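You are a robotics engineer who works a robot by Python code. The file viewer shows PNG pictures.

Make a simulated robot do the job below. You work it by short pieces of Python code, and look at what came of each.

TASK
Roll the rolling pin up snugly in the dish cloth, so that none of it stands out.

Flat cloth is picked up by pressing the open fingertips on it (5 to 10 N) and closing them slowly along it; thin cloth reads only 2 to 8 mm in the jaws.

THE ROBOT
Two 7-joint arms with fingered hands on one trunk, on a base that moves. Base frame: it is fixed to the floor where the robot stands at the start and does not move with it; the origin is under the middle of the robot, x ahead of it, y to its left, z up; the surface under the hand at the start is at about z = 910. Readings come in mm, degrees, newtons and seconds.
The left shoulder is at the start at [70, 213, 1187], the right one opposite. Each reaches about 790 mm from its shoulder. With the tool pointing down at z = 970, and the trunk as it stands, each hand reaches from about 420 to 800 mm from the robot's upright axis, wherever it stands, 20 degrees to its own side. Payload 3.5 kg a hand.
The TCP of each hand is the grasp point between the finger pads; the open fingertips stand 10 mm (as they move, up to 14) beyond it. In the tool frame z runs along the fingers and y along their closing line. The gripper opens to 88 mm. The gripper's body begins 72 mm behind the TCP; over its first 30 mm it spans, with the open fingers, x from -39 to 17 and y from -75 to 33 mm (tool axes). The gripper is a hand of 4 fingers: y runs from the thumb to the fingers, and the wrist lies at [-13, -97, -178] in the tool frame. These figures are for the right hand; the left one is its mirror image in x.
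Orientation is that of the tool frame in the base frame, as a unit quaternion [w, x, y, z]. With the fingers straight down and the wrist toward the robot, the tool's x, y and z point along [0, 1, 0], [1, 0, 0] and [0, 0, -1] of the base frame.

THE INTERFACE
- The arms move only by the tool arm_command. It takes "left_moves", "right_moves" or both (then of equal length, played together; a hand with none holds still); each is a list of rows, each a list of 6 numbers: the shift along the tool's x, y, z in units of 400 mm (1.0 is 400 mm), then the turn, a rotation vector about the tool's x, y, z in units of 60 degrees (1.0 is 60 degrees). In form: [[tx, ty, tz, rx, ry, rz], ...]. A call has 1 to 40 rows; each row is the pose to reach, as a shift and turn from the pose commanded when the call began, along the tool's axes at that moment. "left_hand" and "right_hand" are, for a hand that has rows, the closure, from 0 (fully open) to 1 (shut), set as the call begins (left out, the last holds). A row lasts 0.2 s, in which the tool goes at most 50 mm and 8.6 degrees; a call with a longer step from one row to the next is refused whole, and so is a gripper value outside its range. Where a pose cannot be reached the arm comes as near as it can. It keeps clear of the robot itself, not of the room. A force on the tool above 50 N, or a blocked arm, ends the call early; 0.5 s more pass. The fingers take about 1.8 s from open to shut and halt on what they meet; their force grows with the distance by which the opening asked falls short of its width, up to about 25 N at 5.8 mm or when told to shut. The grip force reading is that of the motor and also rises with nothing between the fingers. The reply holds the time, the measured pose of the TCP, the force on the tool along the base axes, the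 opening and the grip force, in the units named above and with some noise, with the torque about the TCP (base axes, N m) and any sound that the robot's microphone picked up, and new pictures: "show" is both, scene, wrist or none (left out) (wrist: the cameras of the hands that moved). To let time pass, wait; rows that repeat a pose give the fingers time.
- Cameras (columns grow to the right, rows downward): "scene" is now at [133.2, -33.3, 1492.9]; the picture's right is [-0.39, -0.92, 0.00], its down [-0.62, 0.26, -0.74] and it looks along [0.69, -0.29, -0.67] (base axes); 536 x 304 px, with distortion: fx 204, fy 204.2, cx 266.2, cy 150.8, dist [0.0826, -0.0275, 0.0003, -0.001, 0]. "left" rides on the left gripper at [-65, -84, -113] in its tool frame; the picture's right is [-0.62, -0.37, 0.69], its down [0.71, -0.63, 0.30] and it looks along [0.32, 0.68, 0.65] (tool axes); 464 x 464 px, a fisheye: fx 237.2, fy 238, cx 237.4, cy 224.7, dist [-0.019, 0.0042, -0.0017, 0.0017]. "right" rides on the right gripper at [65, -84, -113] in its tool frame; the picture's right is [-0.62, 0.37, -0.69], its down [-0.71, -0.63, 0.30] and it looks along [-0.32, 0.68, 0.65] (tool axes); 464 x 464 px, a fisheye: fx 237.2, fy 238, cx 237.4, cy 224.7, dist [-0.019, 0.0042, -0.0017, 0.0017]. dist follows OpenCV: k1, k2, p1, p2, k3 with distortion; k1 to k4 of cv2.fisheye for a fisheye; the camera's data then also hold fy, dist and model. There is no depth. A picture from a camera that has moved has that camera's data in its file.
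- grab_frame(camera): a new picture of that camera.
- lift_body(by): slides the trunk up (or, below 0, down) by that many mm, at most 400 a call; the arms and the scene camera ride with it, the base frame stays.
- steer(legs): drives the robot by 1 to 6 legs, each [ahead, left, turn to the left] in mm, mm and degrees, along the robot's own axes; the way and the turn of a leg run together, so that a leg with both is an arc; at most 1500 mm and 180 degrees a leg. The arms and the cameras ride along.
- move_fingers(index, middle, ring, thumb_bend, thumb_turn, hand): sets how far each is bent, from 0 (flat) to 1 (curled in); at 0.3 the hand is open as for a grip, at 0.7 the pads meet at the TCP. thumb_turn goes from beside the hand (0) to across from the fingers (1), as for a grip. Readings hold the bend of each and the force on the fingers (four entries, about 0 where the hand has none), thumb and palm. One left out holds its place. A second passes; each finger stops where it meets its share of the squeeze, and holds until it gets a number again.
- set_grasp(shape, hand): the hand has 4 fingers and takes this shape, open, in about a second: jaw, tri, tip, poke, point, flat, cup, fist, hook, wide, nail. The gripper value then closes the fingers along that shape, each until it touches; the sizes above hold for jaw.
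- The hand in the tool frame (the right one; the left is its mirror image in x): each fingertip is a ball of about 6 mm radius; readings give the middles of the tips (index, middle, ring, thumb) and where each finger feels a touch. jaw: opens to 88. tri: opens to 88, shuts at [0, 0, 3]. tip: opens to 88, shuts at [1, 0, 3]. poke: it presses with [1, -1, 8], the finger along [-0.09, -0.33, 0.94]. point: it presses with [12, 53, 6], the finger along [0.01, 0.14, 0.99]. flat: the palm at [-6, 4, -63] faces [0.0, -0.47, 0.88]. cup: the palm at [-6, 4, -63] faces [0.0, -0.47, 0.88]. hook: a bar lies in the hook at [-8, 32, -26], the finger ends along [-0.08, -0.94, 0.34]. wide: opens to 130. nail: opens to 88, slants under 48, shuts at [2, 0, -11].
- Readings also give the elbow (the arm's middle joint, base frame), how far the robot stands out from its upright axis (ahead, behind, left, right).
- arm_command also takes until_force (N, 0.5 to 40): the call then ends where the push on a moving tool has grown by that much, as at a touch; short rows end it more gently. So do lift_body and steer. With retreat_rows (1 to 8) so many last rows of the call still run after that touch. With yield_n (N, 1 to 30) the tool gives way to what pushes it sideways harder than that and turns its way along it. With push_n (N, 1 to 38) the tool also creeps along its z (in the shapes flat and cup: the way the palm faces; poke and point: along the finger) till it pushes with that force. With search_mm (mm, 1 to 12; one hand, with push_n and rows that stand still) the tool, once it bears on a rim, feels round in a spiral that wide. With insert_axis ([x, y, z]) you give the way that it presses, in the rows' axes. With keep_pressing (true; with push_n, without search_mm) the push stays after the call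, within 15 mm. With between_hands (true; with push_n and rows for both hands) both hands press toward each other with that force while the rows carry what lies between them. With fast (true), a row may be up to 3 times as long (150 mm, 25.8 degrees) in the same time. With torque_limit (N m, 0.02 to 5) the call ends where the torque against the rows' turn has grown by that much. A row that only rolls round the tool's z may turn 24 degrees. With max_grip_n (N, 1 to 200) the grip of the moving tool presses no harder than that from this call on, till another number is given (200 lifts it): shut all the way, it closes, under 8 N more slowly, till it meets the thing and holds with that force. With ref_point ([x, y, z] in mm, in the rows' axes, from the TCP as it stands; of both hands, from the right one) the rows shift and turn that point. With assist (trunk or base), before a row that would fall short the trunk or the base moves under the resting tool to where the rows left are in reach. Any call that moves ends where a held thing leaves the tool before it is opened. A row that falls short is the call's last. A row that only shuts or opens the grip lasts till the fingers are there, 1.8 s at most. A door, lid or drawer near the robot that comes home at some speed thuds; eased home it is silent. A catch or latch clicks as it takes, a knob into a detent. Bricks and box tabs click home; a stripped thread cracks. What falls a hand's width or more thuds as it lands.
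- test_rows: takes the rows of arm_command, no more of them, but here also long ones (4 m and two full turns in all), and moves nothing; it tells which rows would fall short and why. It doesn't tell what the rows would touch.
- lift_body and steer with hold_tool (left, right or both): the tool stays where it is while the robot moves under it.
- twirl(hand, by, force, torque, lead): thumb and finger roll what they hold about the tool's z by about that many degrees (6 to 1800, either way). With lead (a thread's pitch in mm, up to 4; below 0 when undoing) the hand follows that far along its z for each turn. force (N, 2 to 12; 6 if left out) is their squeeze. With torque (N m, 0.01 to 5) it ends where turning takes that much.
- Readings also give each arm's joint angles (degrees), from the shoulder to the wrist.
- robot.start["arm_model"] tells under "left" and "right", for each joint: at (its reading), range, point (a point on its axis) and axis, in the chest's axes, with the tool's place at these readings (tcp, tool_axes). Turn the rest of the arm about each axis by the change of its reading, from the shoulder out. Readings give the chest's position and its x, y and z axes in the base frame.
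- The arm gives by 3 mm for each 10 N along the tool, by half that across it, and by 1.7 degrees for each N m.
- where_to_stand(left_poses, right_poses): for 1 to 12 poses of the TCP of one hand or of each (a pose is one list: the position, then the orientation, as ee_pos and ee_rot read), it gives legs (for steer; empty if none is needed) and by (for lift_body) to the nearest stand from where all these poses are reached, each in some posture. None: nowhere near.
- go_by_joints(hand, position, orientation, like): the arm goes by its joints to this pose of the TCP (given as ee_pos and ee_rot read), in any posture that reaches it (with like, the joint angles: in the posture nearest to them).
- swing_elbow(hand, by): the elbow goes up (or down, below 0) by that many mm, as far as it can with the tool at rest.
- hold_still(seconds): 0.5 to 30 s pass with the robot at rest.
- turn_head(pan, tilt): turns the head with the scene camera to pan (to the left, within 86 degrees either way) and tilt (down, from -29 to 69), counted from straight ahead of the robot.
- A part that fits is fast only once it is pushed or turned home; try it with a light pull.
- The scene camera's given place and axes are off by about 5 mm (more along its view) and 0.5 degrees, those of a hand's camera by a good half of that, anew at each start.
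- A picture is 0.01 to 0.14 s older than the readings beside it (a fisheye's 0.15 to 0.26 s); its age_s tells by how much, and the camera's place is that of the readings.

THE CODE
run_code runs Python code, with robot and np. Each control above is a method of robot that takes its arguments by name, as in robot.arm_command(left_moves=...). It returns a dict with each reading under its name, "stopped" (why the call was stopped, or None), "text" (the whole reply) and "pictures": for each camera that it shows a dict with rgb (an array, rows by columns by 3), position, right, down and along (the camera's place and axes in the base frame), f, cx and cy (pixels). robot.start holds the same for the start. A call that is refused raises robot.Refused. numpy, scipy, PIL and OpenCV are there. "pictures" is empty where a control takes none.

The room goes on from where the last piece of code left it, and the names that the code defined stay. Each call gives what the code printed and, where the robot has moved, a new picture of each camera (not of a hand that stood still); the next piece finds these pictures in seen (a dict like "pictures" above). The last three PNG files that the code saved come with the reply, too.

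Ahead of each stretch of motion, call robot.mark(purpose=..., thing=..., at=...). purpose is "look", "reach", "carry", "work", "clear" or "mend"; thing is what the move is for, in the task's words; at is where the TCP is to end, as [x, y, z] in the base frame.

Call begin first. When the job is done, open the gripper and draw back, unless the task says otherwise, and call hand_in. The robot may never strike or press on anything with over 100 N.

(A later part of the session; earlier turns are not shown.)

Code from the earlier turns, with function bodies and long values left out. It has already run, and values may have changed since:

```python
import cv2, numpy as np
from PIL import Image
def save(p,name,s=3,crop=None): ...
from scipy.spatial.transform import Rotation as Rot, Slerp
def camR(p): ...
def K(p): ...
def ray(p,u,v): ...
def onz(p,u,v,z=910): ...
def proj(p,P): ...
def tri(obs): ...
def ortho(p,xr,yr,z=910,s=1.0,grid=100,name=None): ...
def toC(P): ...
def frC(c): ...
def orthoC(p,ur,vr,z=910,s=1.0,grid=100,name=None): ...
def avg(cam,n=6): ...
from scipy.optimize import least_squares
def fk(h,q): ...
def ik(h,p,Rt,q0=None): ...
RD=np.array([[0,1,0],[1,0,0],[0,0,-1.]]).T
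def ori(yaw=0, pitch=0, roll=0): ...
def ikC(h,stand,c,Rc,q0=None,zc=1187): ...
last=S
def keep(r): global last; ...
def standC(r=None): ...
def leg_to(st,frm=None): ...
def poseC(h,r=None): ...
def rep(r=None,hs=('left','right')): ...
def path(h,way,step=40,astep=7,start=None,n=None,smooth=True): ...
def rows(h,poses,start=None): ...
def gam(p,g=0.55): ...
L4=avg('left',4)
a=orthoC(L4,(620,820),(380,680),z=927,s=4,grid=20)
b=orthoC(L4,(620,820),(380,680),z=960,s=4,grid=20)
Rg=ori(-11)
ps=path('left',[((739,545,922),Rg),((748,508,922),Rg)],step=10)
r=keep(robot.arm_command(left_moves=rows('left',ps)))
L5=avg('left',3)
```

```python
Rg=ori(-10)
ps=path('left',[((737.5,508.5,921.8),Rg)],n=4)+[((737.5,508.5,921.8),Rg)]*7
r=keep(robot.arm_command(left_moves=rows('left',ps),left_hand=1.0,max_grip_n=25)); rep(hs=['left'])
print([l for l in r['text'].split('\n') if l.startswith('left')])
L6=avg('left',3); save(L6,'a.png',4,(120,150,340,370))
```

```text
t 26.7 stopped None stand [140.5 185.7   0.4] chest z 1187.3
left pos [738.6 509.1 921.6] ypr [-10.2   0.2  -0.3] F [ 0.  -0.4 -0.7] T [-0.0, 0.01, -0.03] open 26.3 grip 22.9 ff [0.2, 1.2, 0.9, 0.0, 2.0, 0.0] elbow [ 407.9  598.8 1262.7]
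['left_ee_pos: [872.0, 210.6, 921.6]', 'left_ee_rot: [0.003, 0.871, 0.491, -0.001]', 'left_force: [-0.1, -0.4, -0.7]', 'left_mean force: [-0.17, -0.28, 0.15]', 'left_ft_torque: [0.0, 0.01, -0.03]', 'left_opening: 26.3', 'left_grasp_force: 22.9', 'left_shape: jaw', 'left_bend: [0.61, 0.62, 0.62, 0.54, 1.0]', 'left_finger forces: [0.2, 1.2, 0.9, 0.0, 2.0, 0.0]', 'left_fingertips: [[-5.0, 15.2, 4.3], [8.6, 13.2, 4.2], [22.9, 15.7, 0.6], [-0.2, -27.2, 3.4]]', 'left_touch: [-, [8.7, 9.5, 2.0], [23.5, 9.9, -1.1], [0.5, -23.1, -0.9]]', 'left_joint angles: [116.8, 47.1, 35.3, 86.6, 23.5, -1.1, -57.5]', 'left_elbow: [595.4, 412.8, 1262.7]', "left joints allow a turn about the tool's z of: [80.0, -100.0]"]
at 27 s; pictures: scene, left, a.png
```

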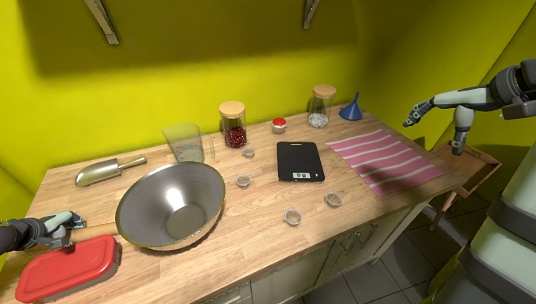

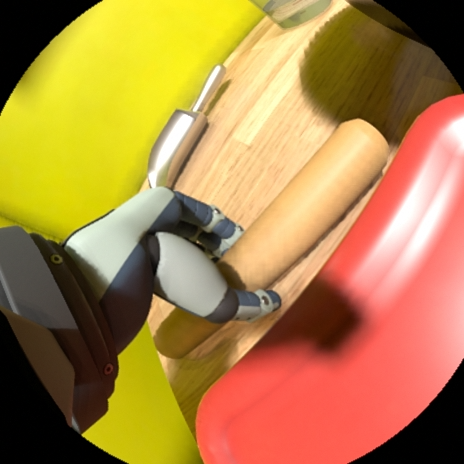

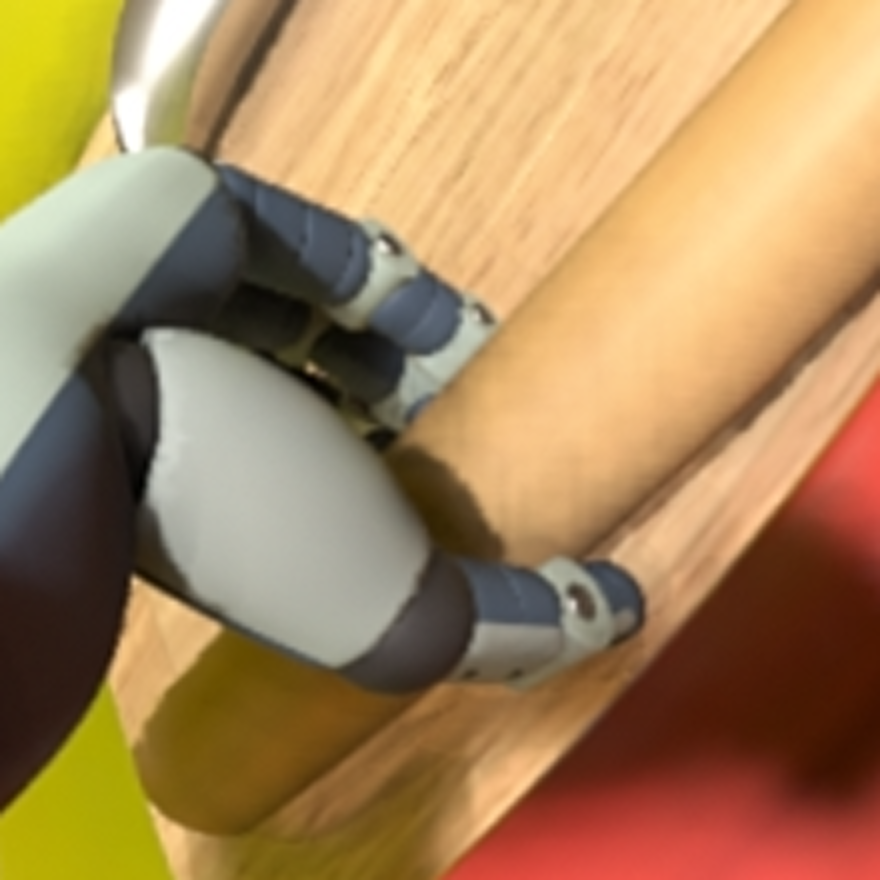

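```python
def fing(h='left',r=None):
    r=r or last
    print([l for l in r['text'].split('\n') if l.startswith(h) and any(w in l for w in ('mean','opening','grasp_f','bend','finger','touch','torque'))])
p,Rm=poseC('left')
ps=[(p+[0,0,z],Rm) for z in (0,1,4,9,13,15,15,15,15,15)]
robot.mark(purpose='mend',thing='rolling pin',at=frC(p+[0,0,15]).tolist())
r=keep(robot.arm_command(left_moves=rows('left',ps))); rep(hs=['left']); fing()
L7=avg('left',3); save(L7,'a.png',3,(120,90,420,390))
```

```text
t 28.9 stopped None stand [140.5 185.7   0.4] chest z 1187.3
left pos [738.4 509.  935.5] ypr [-10.2   0.2  -0.3] F [-0.4 -0.1 -1.7] T [0.03, -0.03, -0.01] open 8.3 grip 24.8 ff [22.1, 0.0, 2.2, 0.0, 23.8, 0.1] elbow [ 406.4  600.7 1268.8]
['left_mean force: [0.4, 0.04, -1.16]', 'left_ft_torque: [0.02, -0.04, -0.01]', 'left_opening: 8.3', 'left_grasp_force: 24.8', 'left_bend: [0.72, 0.73, 0.71, 0.63, 1.0]', 'left_finger forces: [22.1, 0.0, 2.2, 0.0, 23.8, 0.1]', 'left_fingertips: [[-4.7, 2.1, 0.7], [8.2, -1.2, -1.0], [22.6, 3.5, -1.8], [0.2, -7.7, -0.5]]', 'left_touch: [[-7.7, 16.1, -29.7], -, [27.8, 20.9, -42.1], [-1.3, -15.7, -25.5]]']
at 29 s; pictures: scene, left, a.png
```

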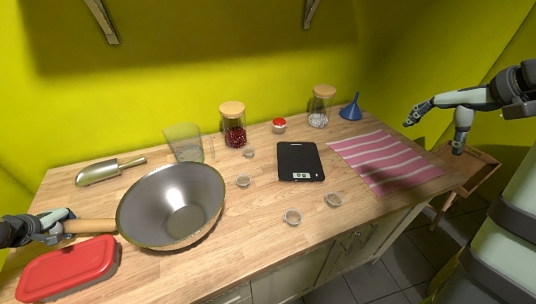

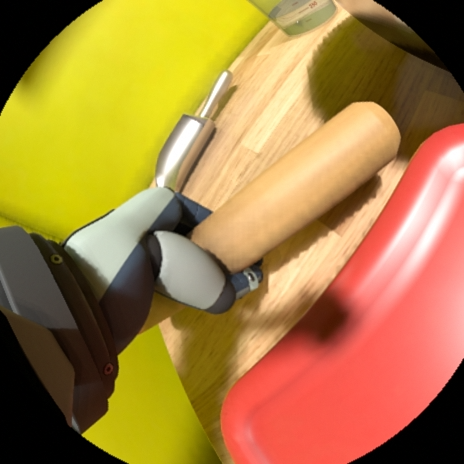

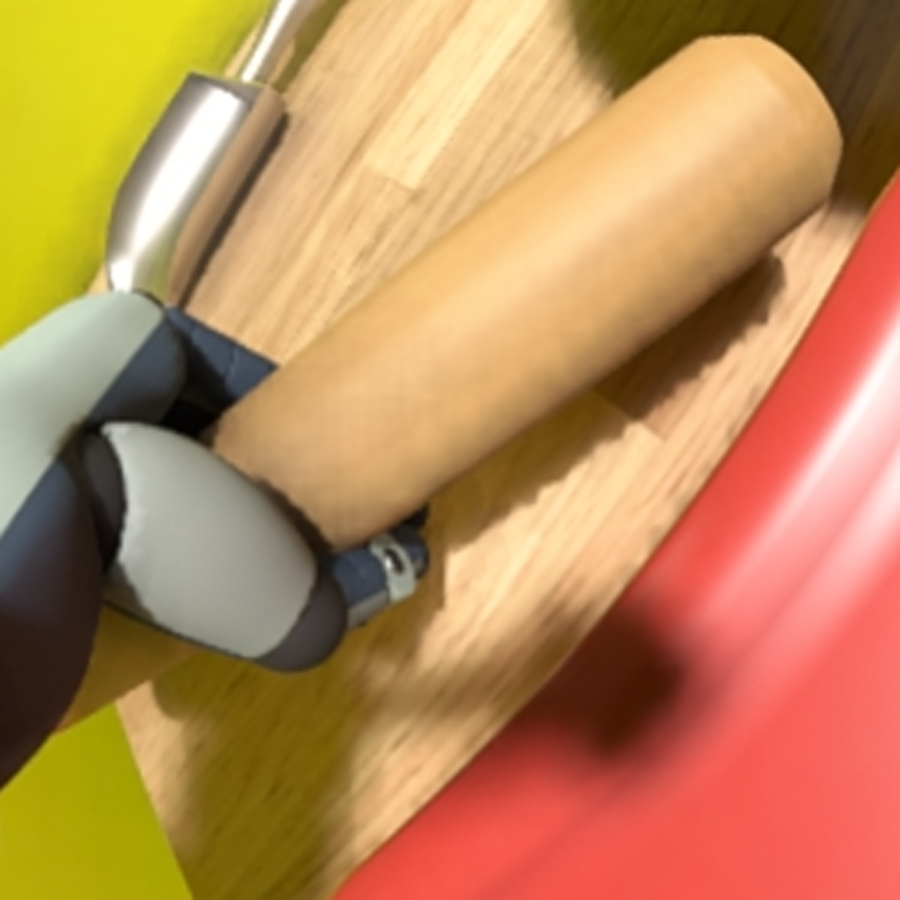

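```python
def fitcyl(obs,x0,r=17,fixr=True):
    # obs: list of (pic,u,v) silhouette points; line: point (u0,vref,z0), dir (a,1,b) in counter frame
    vref=x0[1]; Ds=[(toC(p['position']),toC(ray(p,u,v))) for p,u,v in obs]
    def f(x):
        c=np.array([x[0],vref,x[1]]); d=np.array([x[2],1,x[3]]); rr=r if fixr else x[4]; out=[]
        for o,e in Ds:
            n=np.cross(e,d); n/=np.linalg.norm(n); out.append(abs((c-o)@n)-rr)
        return out
    s=least_squares(f,[x0[0],x0[2],x0[3],x0[4]]+([] if fixr else [r])); return s.x,s.fun
pts=[(215,415),(450,228),(690,45),(345,543),(600,380),(800,228),(65,725),(190,658)]
x,res=fitcyl([(L7,120+a/3-1/3,90+b/3-1/3) for a,b in pts],(738,509,963,0.17,0))
print(x[:2],np.round(x[2:],3).tolist(),res)
p,Rm=poseC('left'); c=np.array([x[0],509,x[1]]); d=np.array([x[2],1,x[3]]); d/=np.linalg.norm(d)
print('in tool',Rm.T@(c-p),np.round(Rm.T@d,3).tolist())
def drawcyl(pic,c,d,hl=112,r=17,s=3,name='a.png',crop=None):
    im=cv2.resize(pic['rgb'],None,fx=s,fy=s,interpolation=cv2.INTER_CUBIC)
    e1=np.cross(d,[0,0,1]);e1/=np.linalg.norm(e1);e2=np.cross(d,e1)
    for t in (-hl,0,hl):
        P=[frC(c+d*t+r*(np.cos(a)*e1+np.sin(a)*e2)) for a in np.linspace(0,6.283,30)]
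        uv=((proj(pic,np.array(P))+.5)*s-.5).astype(np.int32); cv2.polylines(im,[uv],True,(0,255,0),1)
    if crop: im=im[crop[1]*s:crop[3]*s,crop[0]*s:crop[2]*s]
    Image.fromarray(im).save(name)
drawcyl(L7,c,d,crop=(60,60,440,400))
sc7=avg('scene',3); drawcyl(sc7,c,d,s=6,name='b.png',crop=(0,170,160,290))
```

```text
[746.2 955.7] [1.003, -0.886] [  3.  -14.5 -12.8  -2.4   0.3   0.4   2.4   0.4]
in tool [  1.2   7.7 -20.2] [0.698, 0.483, 0.529]
at 29 s; pictures: a.png, b.png
```

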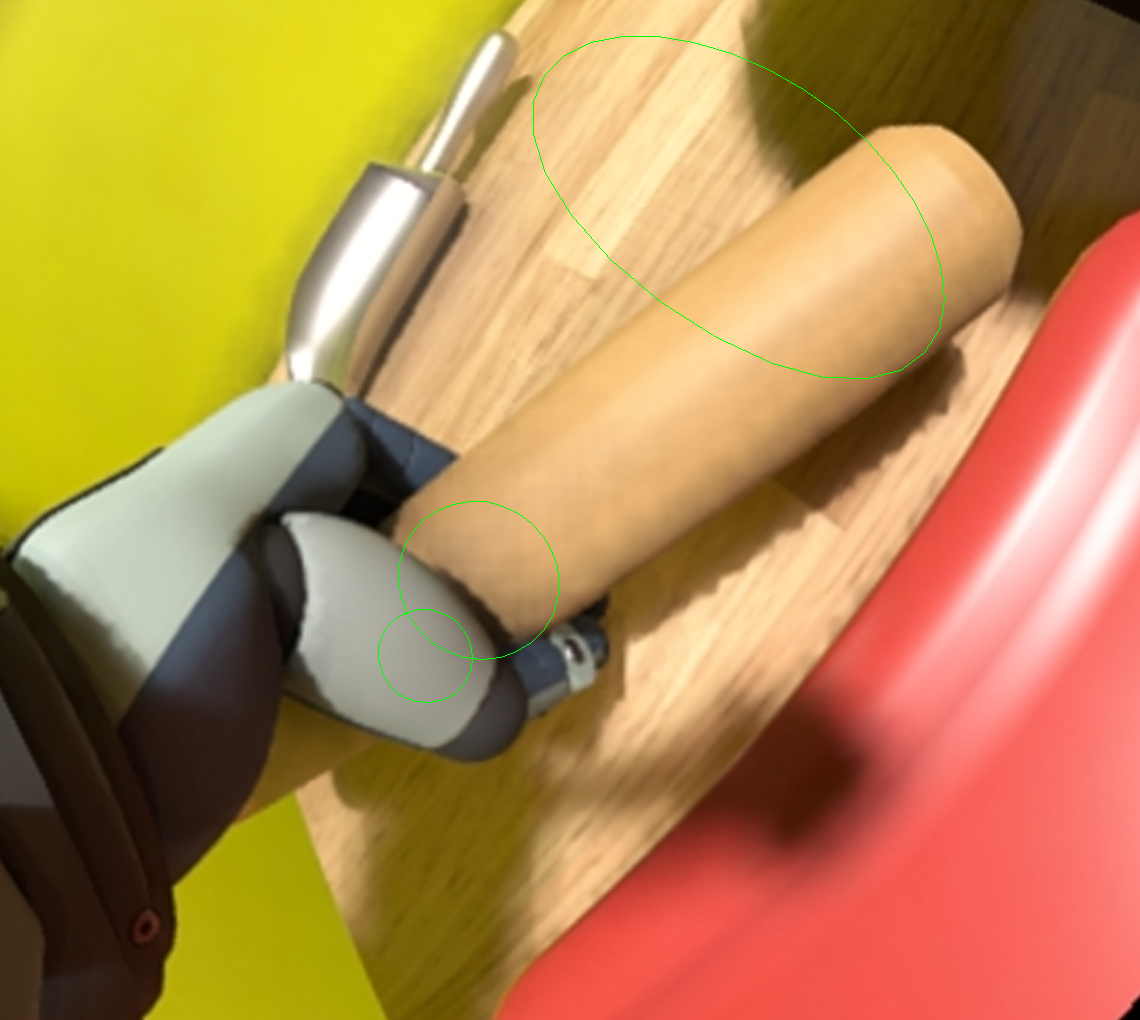

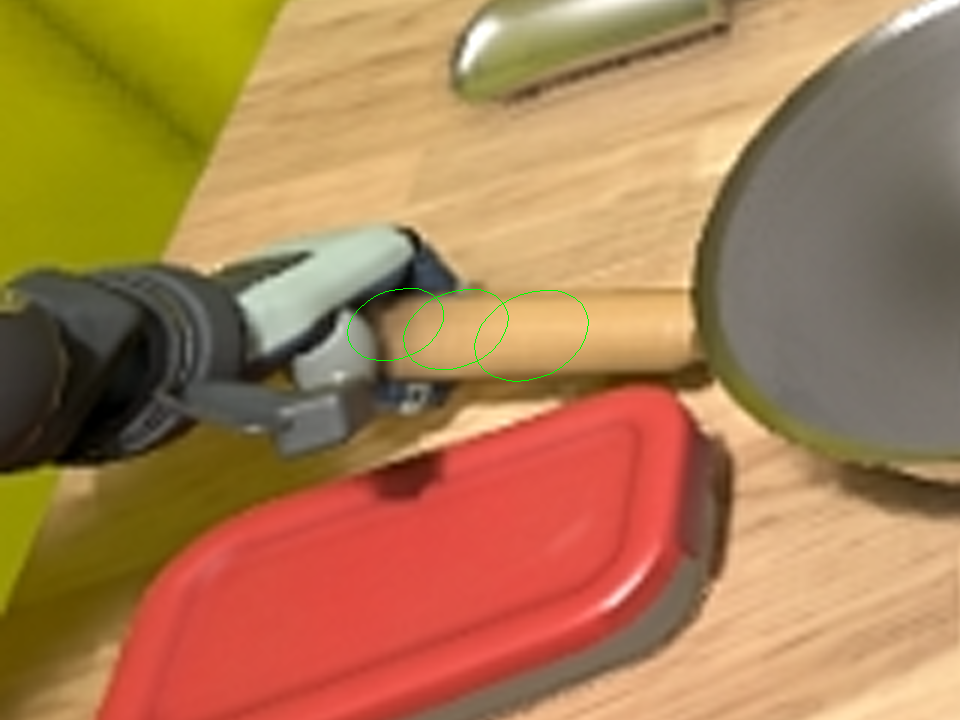

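```python
def fitcyl(obs,x0,r=17,fixr=True):
    vref=x0[1]; Ds=[(toC(p['position']),toC(ray(p,u,v)),sg) for p,u,v,sg in obs]
    def f(x):
        c=np.array([x[0],vref,x[1]]); d=np.array([x[2],1,x[3]]); rr=r if fixr else x[4]; out=[]
        for o,e,sg in Ds:
            n=np.cross(d,e); n/=np.linalg.norm(n); out.append((c-o)@n-sg*rr)   # sg=+1 far edge
        return out
    s=least_squares(f,[x0[0],x0[2],x0[3],x0[4]]+([] if fixr else [r])); return s.x,s.fun
up=[(400,508),(630,320),(860,138)]; lo=[(530,635),(780,470),(980,318),(245,818),(370,748)]
obs=[(L7,60+a/3-1/3,60+b/3-1/3,1) for a,b in up]+[(L7,60+a/3-1/3,60+b/3-1/3,-1) for a,b in lo]
x,res=fitcyl(obs,(738,509,963,0.17,0))
print(x[:2],np.round(x[2:],3).tolist(),res)
p,Rm=poseC('left'); c=np.array([x[0],509,x[1]]); d=np.array([x[2],1,x[3]]); d/=np.linalg.norm(d)
print('in tool',Rm.T@(c-p),np.round(Rm.T@d,3).tolist())
drawcyl(L7,c,d,crop=(60,60,440,400)); drawcyl(sc7,c,d,s=6,name='b.png',crop=(0,170,160,290))
```

```text
[737.9 968.5] [0.34, 0.12] [ 0.1 -0.3  0.1  1.2 -0.1 -0.3  0.  -0.7]
in tool [ -0.3  -0.3 -33. ] [0.982, 0.149, -0.117]
at 29 s; pictures: a.png, b.png
```

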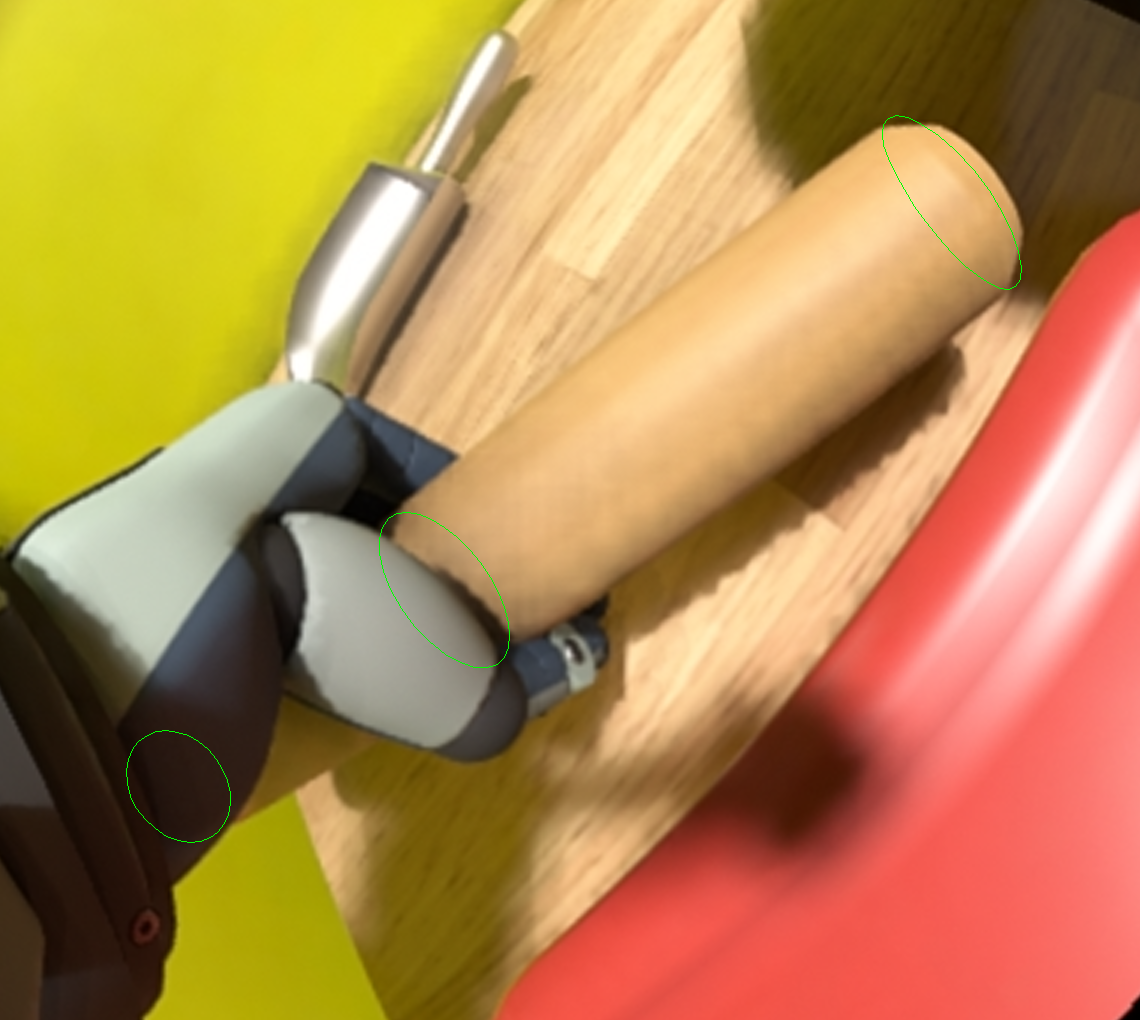

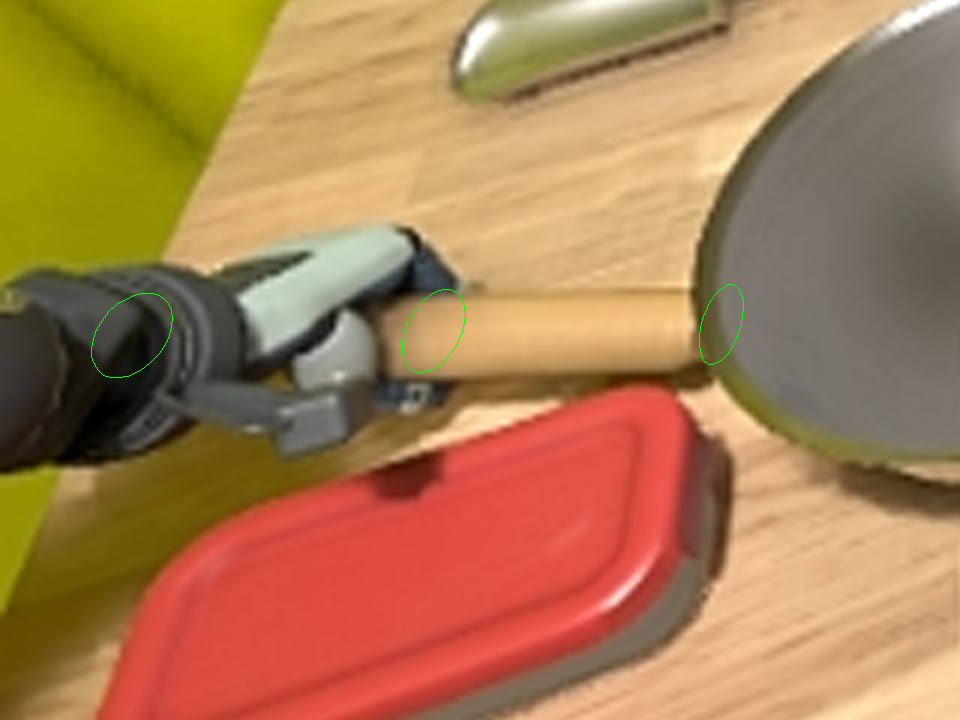

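```python
PINC=Rm.T@(c-p); PIND=Rm.T@d
def levelR(pd,yaw=0):
    # tool orientation making the held pin horizontal, along v turned by yaw
    tgt=Rot.from_euler('z',yaw,degrees=True).apply([0,1,0]); cur=RD@pd
    ax=np.cross(cur,tgt); return Rot.from_rotvec(ax/np.linalg.norm(ax)*np.arcsin(np.linalg.norm(ax))).as_matrix()@RD
Rl=levelR(PIND)
p,Rm=poseC('left')
ps=path('left',[(p+[4,8,50],Rm),((740,517,1060),ori(-3)),((715,495,1112),Rl),((660,440,1125),Rl)],step=30)
print(len(ps),robot.test_rows(left_moves=rows('left',ps))['text'])
robot.mark(purpose='carry',thing='rolling pin',at=frC((660,440,1125)).tolist())
r=keep(robot.arm_command(left_moves=rows('left',ps))); rep(hs=['left']); fing()
```

```text
13 every row is in reach
left fingertips at the last pose, as now bent (base frame): [[774.0, 169.0, 1125.0], [774.0, 184.0, 1125.0], [782.0, 196.0, 1125.0], [766.0, 176.0, 1126.0]]
t 32.1 stopped None stand [140.5 185.7   0.4] chest z 1186.1
left pos [ 659.3  439.4 1126.1] ypr [ 8.5 -0.5 -6.7] F [ 0.3  0.6 -1.1] T [-0.0, 0.03, 0.01] open 8.3 grip 24.6 ff [20.3, 0.0, 1.6, 0.0, 21.3, 0.1] elbow [ 334.7  594.7 1365.5]
['left_ft_torque: [0.01, 0.03, 0.01]', 'left_opening: 8.3', 'left_grasp_force: 24.6', 'left_bend: [0.72, 0.73, 0.72, 0.63, 1.0]', 'left_finger forces: [20.3, 0.0, 1.6, 0.0, 21.3, 0.1]', 'left_fingertips: [[-4.5, 1.1, 1.0], [8.2, -1.2, -1.0], [22.1, 0.7, -3.1], [0.2, -7.7, -0.5]]', 'left_touch: [[-6.8, 16.0, -30.1], -, [26.2, 20.1, -42.2], [-1.7, -16.3, -27.2]]']
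at 32 s; pictures: scene, left
```

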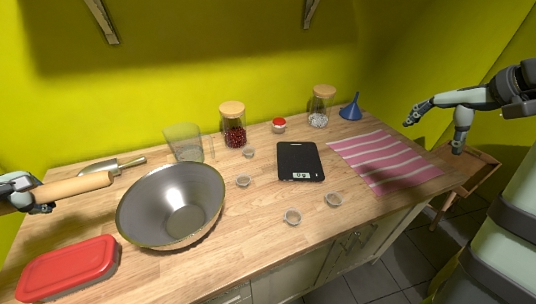

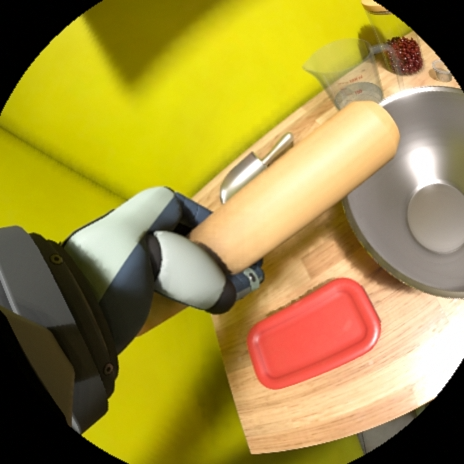

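```python
leg=leg_to((80,-490,0)); print(leg)
robot.mark(purpose='carry',thing='rolling pin',at=frC((600,-236,1125)).tolist())
r=keep(robot.steer(legs=[leg])); rep(); fing()
r=keep(robot.turn_head(pan=-3,tilt=52))
sc8,R8,L8=avg('scene'),avg('right'),avg('left')
save(sc8,'a.png',3)
orthoC(sc8,(420,1080),(-800,-200),z=912,s=1.8,grid=50,name='b.png')
orthoC(R8,(420,1080),(-800,-200),z=912,s=1.8,grid=50,name='c.png')
```

```text
[-62.84791405850812, -675.4658432539138, -0.3999999999999986]
t 36.6 stopped None stand [  71.  -487.9   -0.4] chest z 1186.2
left pos [ 596.8 -232.8 1125.1] ypr [ 8.  -0.6 -6.8] F [ 0.2 -0.2 -1.5] T [-0.01, 0.04, 0.03] open 8.4 grip 24.7 ff [19.8, 0.0, 1.6, 0.0, 20.8, 0.0] elbow [ 274.8  -73.7 1365.2]
right pos [ 393.3 -961.1 1230.9] ypr [-0.4 -0.1 -0.2] F [-0.6 -1.   0.7] T [-0.04, 0.03, -0.02] open 87.9 grip 0.1 ff [0.0, 0.1, 0.0, 0.0, 0.0, 0.0] elbow [ 216.5 -736.3 1473.4]
['left_ft_torque: [0.0, 0.04, 0.03]', 'left_opening: 8.4', 'left_grasp_force: 24.7', 'left_bend: [0.72, 0.73, 0.72, 0.63, 1.0]', 'left_finger forces: [19.8, 0.0, 1.6, 0.0, 20.8, 0.0]', 'left_fingertips: [[-4.5, 1.1, 1.0], [8.2, -1.2, -1.0], [22.1, 0.7, -3.1], [0.2, -7.7, -0.5]]', 'left_touch: [[-7.2, 16.0, -30.7], -, [25.6, 20.2, -42.6], [-1.4, -16.8, -26.5]]']
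at 38 s; pictures: scene, right, left, a.png, b.png, c.png
```

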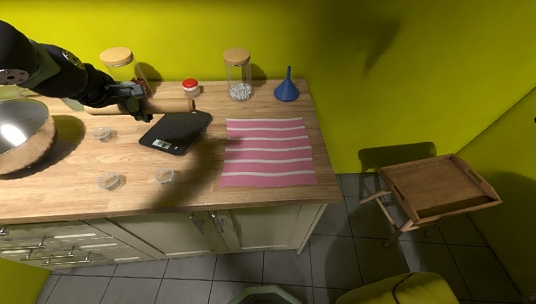

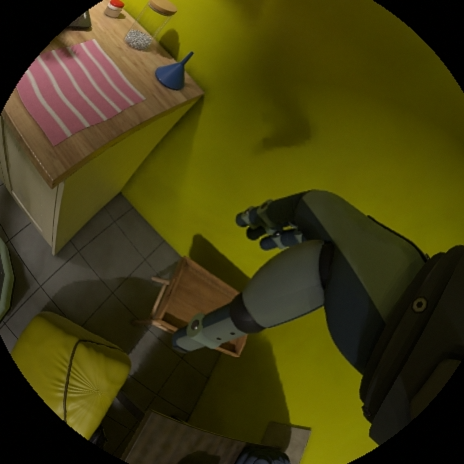

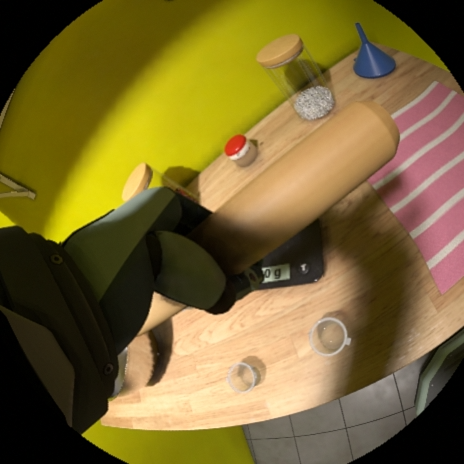

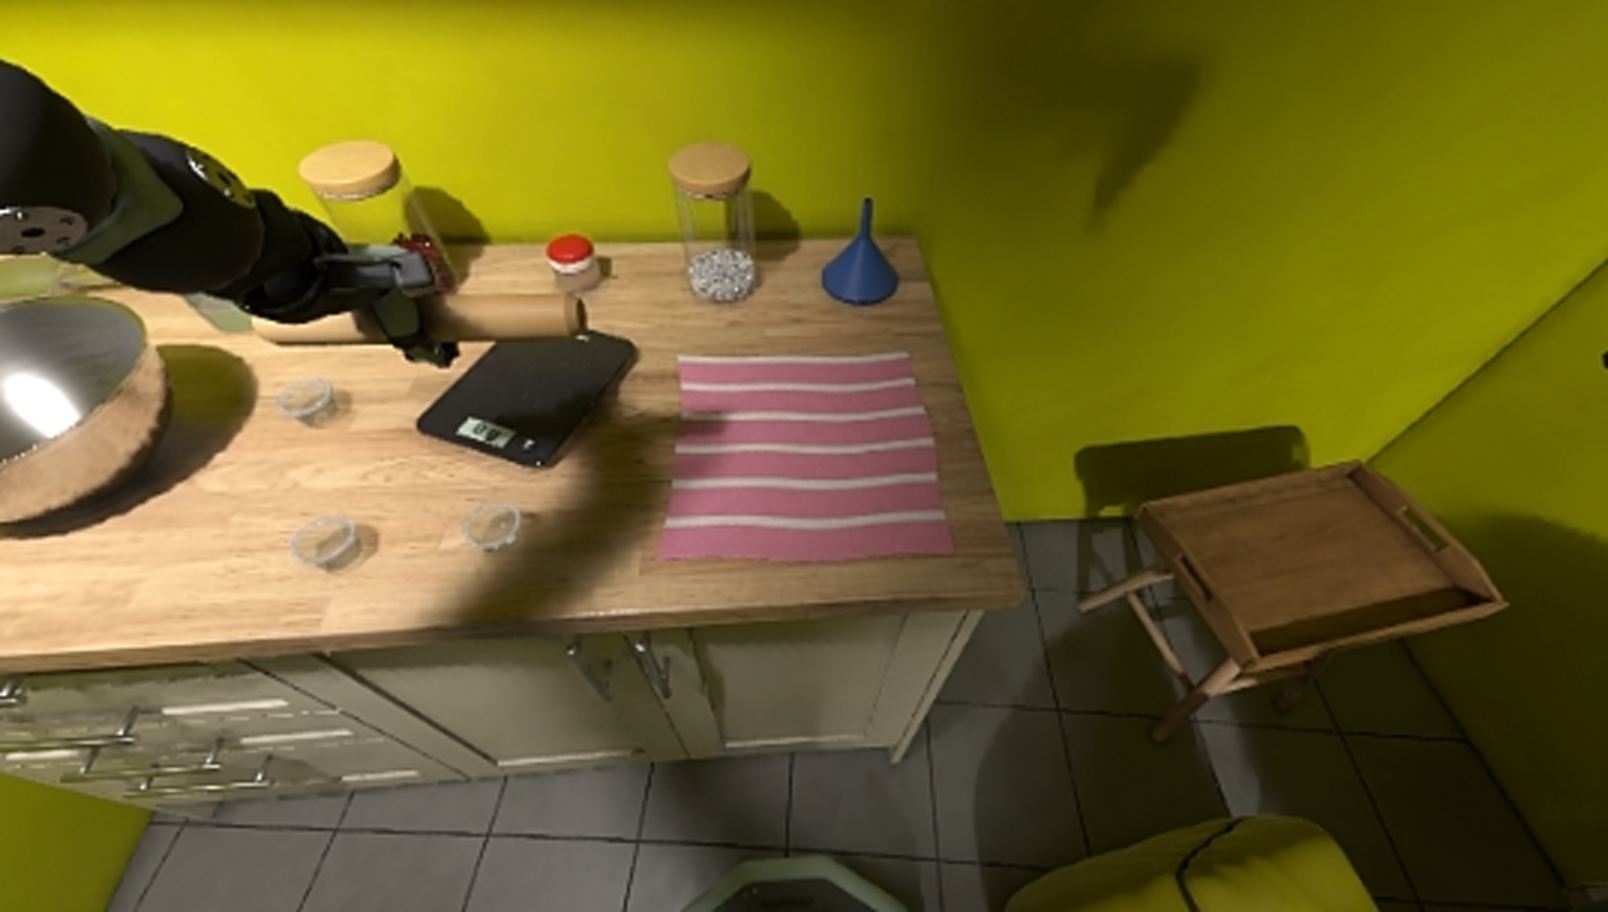

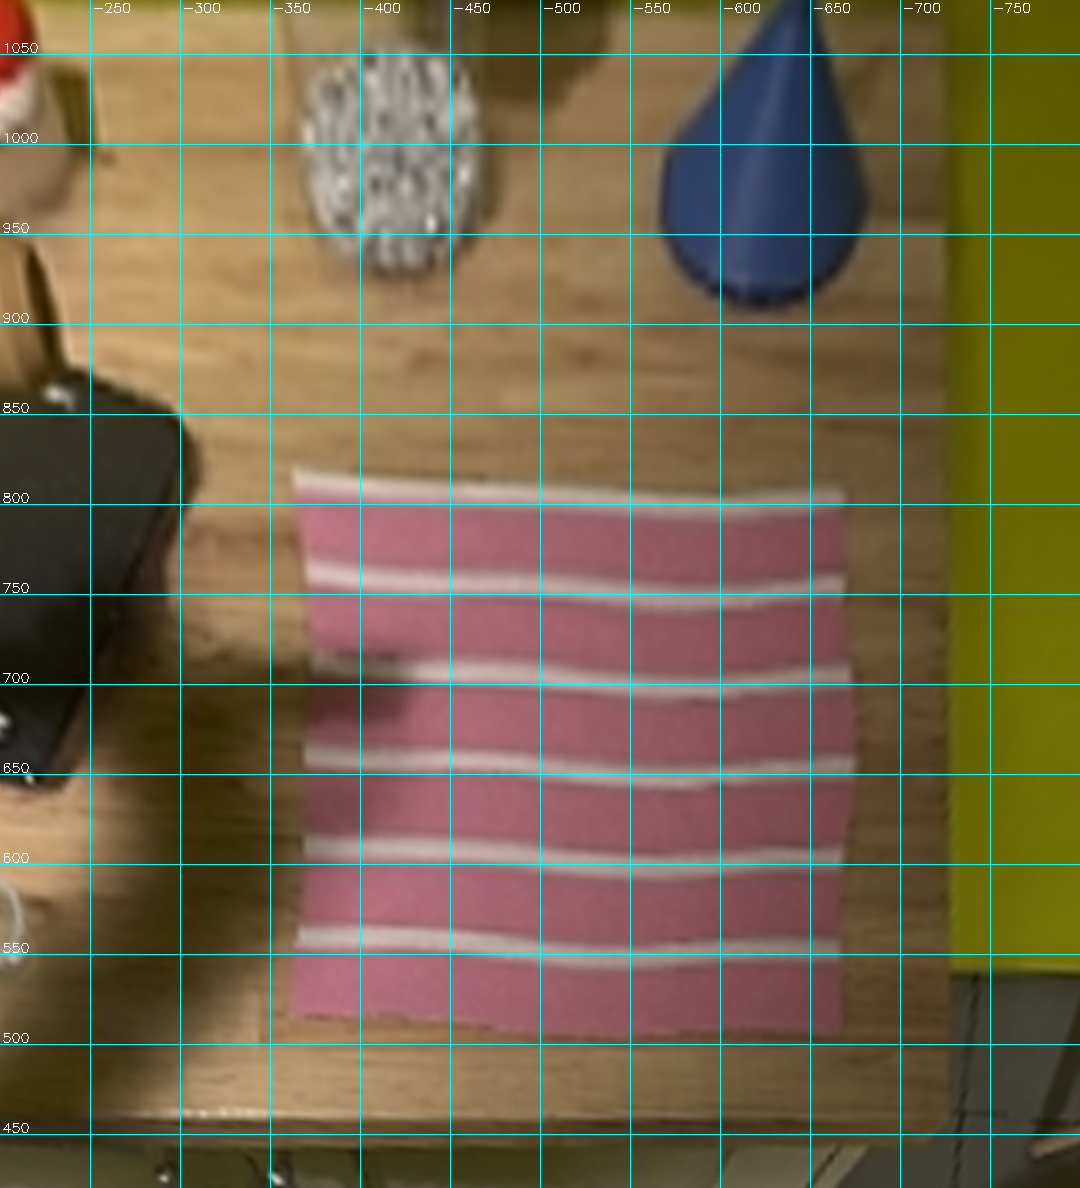

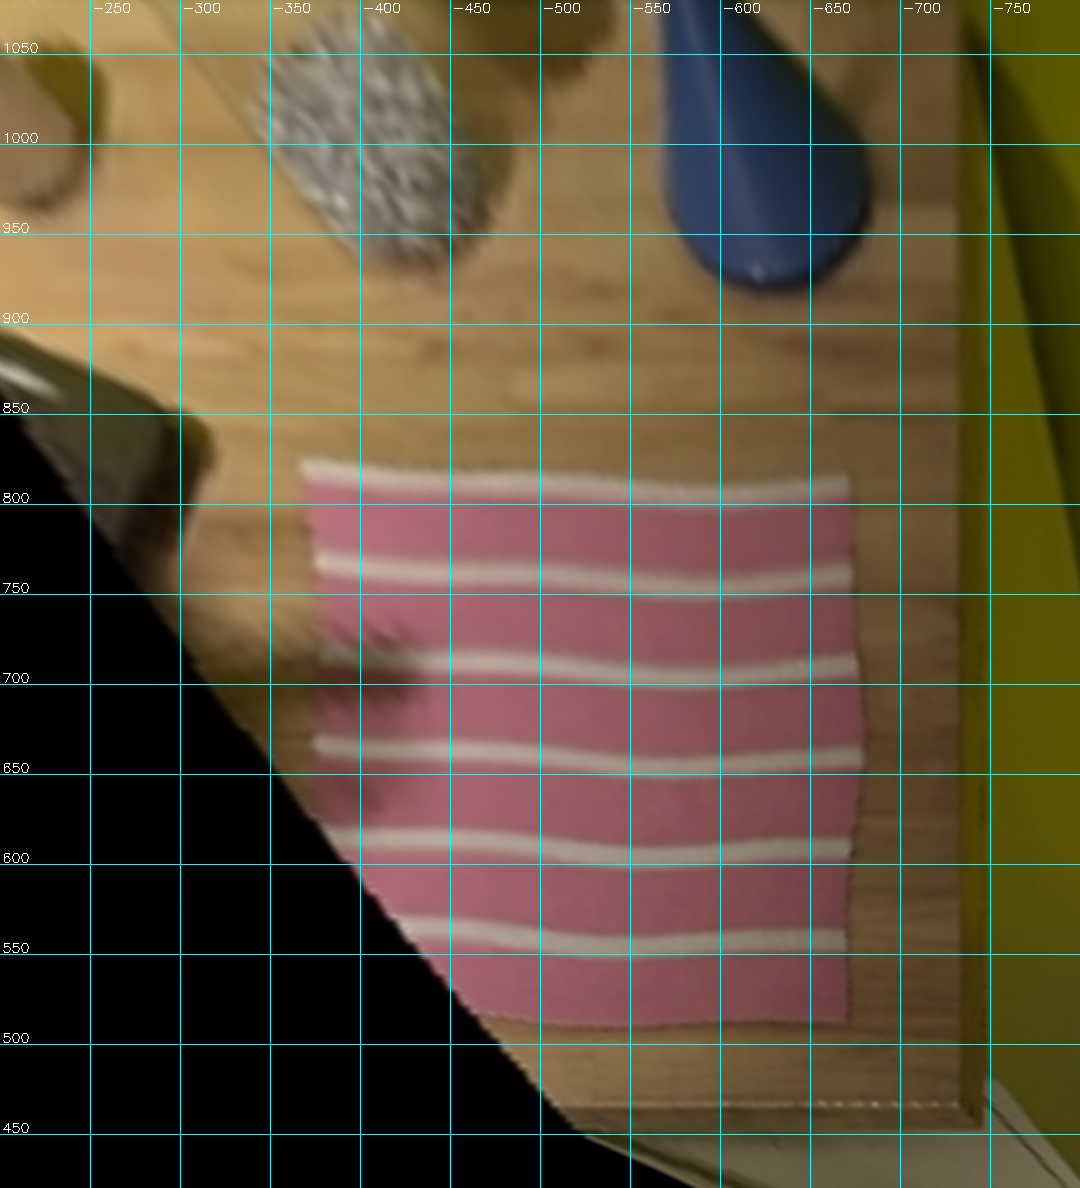

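```python
def both(wl,wr,**kw):
    a=path('left',wl,**kw); b=path('right',wr,**kw); n=max(len(a),len(b)); kw=dict(kw); kw['n']=n
    return rows('left',path('left',wl,**kw)),rows('right',path('right',wr,**kw))
Rl=levelR(PIND,-1.3); off=Rl@PINC; print(off)
tg=np.array([642,-521,0])-[off[0],off[1],0]; tg[2]=929
rl,rr=both([((632,-440,1075),Rl),(tg+[0,3,60],Rl),(tg,Rl)],[((470,-850,1130),ori(5)),((540,-770,1020),ori(8))],step=32)
print(len(rl),robot.test_rows(left_moves=rl,right_moves=rr)['text'])
robot.mark(purpose='carry',thing='rolling pin',at=frC(tg).tolist())
r=keep(robot.arm_command(left_moves=rl,right_moves=rr,right_hand=0.6)); rep(); fing(); fing('right')
sc9,R9,L9=avg('scene',4),avg('right',4),avg('left',4)
p,Rm=poseC('left'); drawcyl(gam(R9,0.7),p+Rm@PINC,Rm@PIND,s=2,name='a.png'); drawcyl(gam(L9,0.7),p+Rm@PINC,Rm@PIND,s=2,name='b.png')
orthoC(gam(L9,.7),(480,840),(-720,-340),z=912,s=2.5,grid=50,name='c.png')
```

```text
[-0.4  3.6 32.8]
17 every row is in reach
left fingertips at the last pose, as now bent (base frame): [[412.0, -724.0, 929.0], [414.0, -710.0, 929.0], [419.0, -697.0, 929.0], [406.0, -717.0, 930.0]]
right fingertips at the last pose, as now bent (base frame): [[276.0, -916.0, 1020.0], [274.0, -930.0, 1018.0], [271.0, -943.0, 1021.0], [179.0, -899.0, 1020.0]]
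t 42.4 stopped None stand [  71.  -487.9   -0.4] chest z 1187.1
left pos [ 642.7 -523.9  927.9] ypr [ 7.  -0.2 -6.6] F [ 0.3  0.  -1.3] T [-0.0, -0.02, 0.01] open 8.4 grip 25.3 ff [19.5, 0.0, 1.7, 0.0, 20.4, 0.0] elbow [ 418.4 -327.4 1282.7]
right pos [ 538.3 -768.5 1022.3] ypr [ 8.1 -0.   0. ] F [-0.6 -0.  -0.2] T [-0.01, -0.01, -0.02] open 34.7 grip 0.1 ff [0.0, 0.0, 0.0, 0.0, 0.0, 0.0] elbow [ 331.8 -653.7 1412.2]
['left_ft_torque: [-0.01, -0.02, 0.01]', 'left_opening: 8.4', 'left_grasp_force: 25.3', 'left_bend: [0.72, 0.73, 0.72, 0.63, 1.0]', 'left_finger forces: [19.5, 0.0, 1.7, 0.0, 20.4, 0.0]', 'left_fingertips: [[-4.5, 1.1, 1.0], [8.2, -1.2, -1.0], [22.1, 0.7, -3.1], [0.2, -7.7, -0.5]]', 'left_touch: [[-6.7, 16.2, -29.6], -, [25.8, 20.0, -41.8], [-0.7, -16.8, -26.6]]']
['right_ft_torque: [-0.01, -0.01, -0.02]', 'right_opening: 34.7', 'right_grasp_force: 0.1', 'right_bend: [0.54, 0.54, 0.54, 0.54, 1.0]', 'right_finger forces: [0.0, 0.0, 0.0, 0.0, 0.0, 0.0]', 'right_fingertips: [[5.1, 23.2, 2.2], [-9.2, 23.1, 2.7], [-23.9, 23.3, -0.3], [0.2, -24.1, 3.0]]']
at 42 s; pictures: scene, right, left, a.png, b.png, c.png
```

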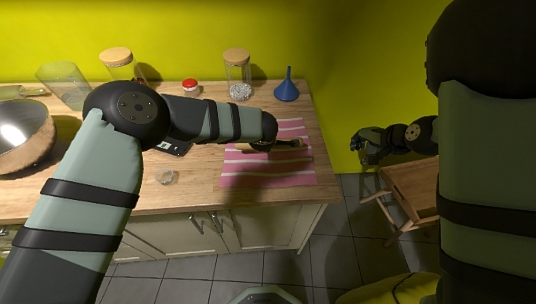

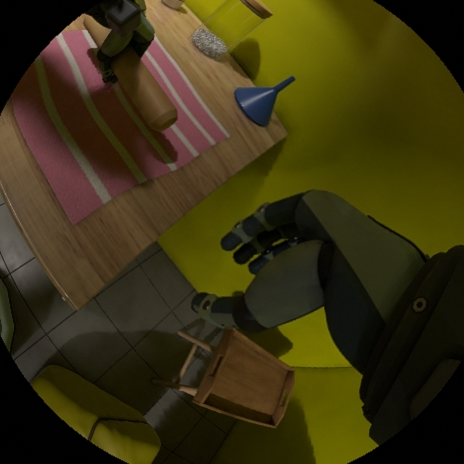

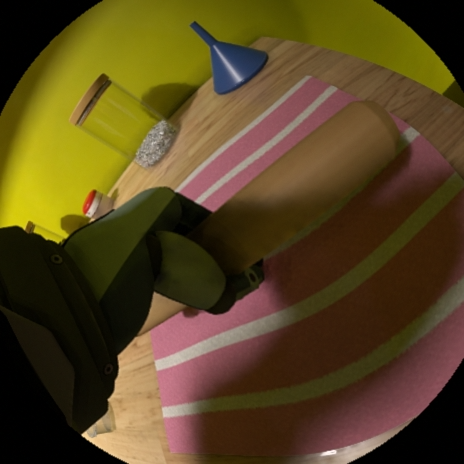

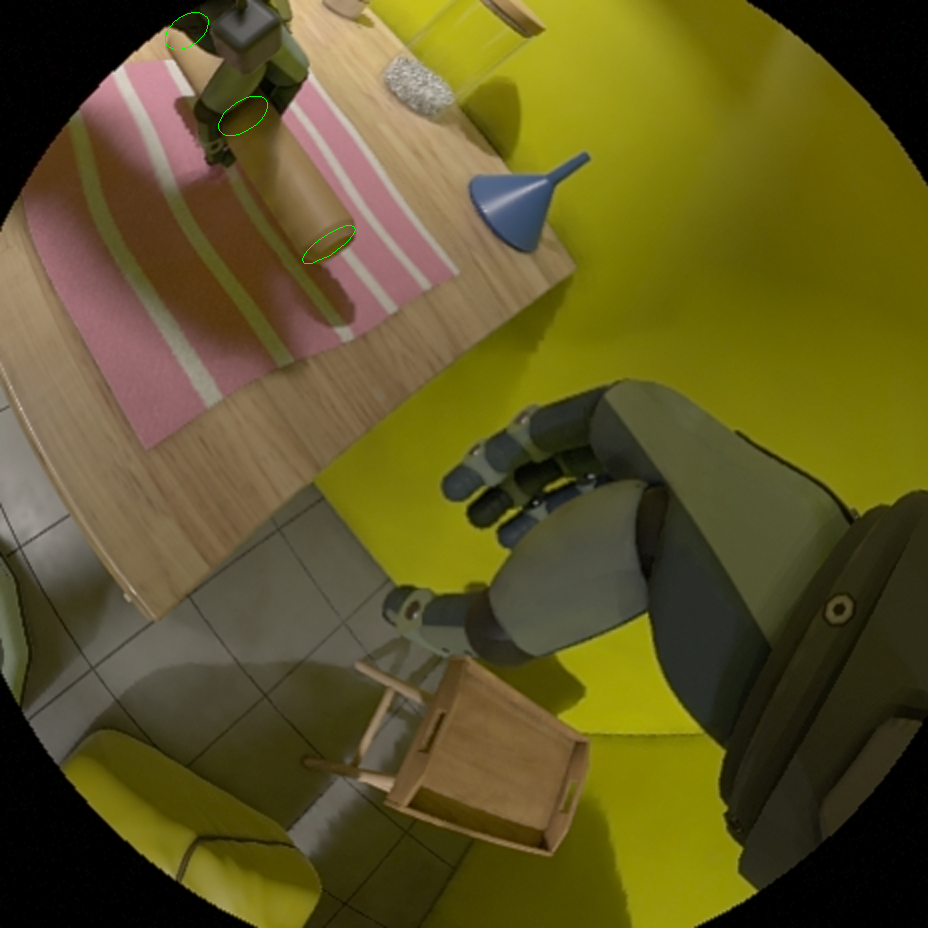

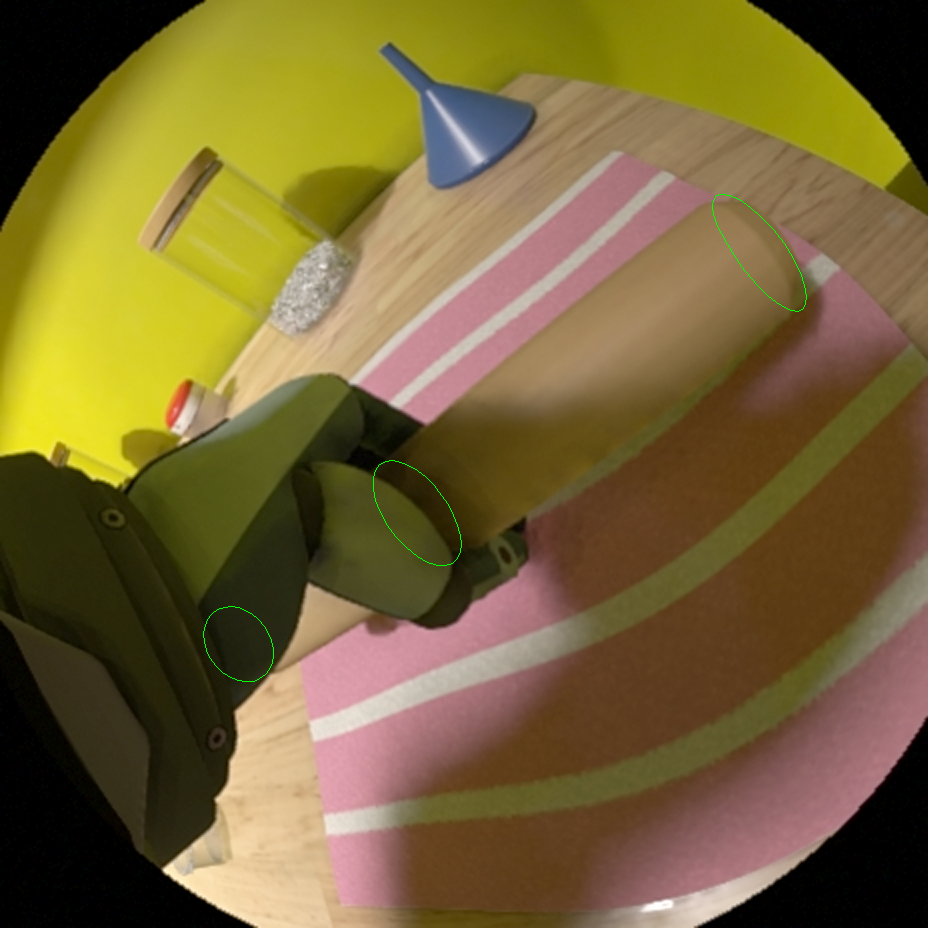

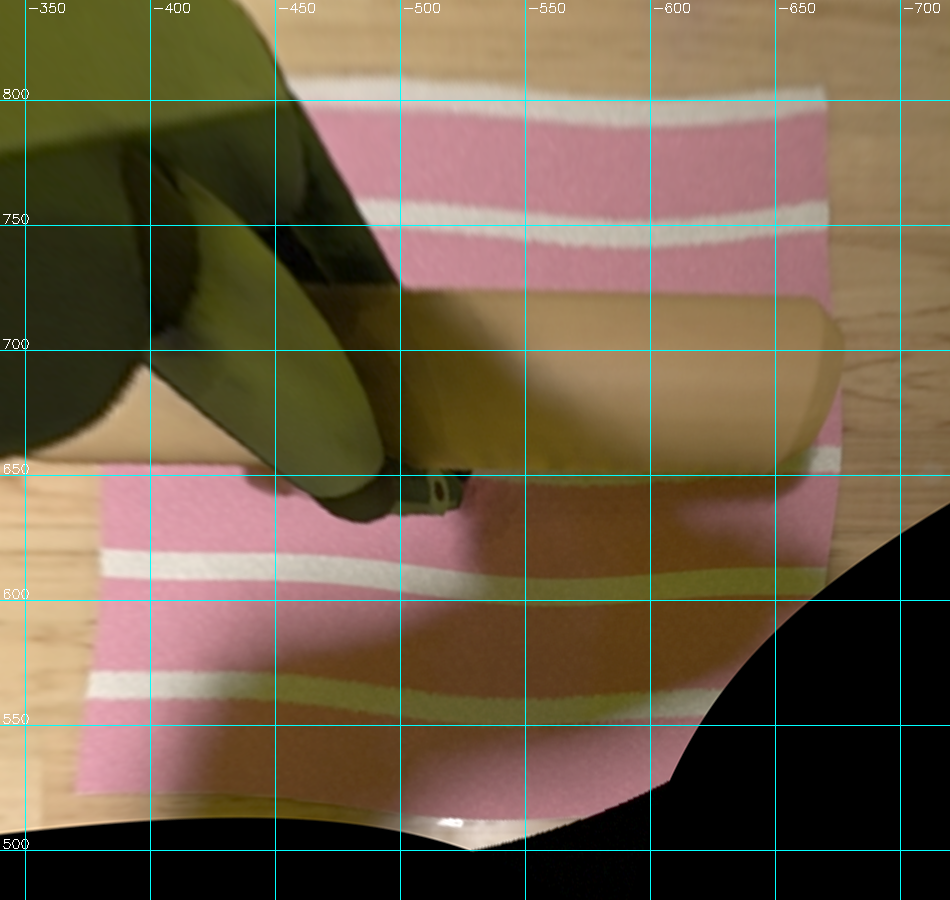

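```python
p,Rm=poseC('left')
ps=path('left',[((642,-528,924.5),ori(1,0,-3))],n=5)+[((642,-528,924.5),ori(1,0,-3))]*2
robot.mark(purpose='carry',thing='rolling pin',at=frC((642,-528,924.5)).tolist())
r=keep(robot.arm_command(left_moves=rows('left',ps),left_hand=0.58)); rep(hs=['left']); fing()
R10,L10=avg('right',4),avg('left',4)
a=orthoC(gam(L10,.7),(560,740),(-720,-340),z=928,s=3,grid=20)
b=orthoC(gam(R10,.6),(560,740),(-720,-340),z=928,s=3,grid=20)
Image.fromarray(np.vstack([a,b])).save('a.png')
```

```text
t 44.3 stopped None stand [  71.  -487.9   -0.4] chest z 1187.1
left pos [ 642.1 -528.   924.2] ypr [ 1.1 -0.  -3.1] F [-0.4 -0.8  0.3] T [0.01, -0.01, 0.01] open 38.9 grip 0.0 ff [0.0, 0.1, 0.1, 0.0, 0.4, 0.0] elbow [ 417.8 -332.4 1284.5]
['left_mean force: [0.13, -0.19, 0.03]', 'left_ft_torque: [0.01, -0.01, 0.01]', 'left_opening: 38.9', 'left_grasp_force: 0.0', 'left_bend: [0.53, 0.54, 0.54, 0.51, 1.0]', 'left_finger forces: [0.0, 0.1, 0.1, 0.0, 0.4, 0.0]', 'left_fingertips: [[-4.7, 23.6, 4.2], [9.8, 23.7, 2.4], [22.9, 24.8, 0.1], [-0.1, -27.7, 2.6]]', 'left_touch: [-, -, -, [0.0, -21.0, 2.1]]']
at 45 s; pictures: scene, left, a.png
```

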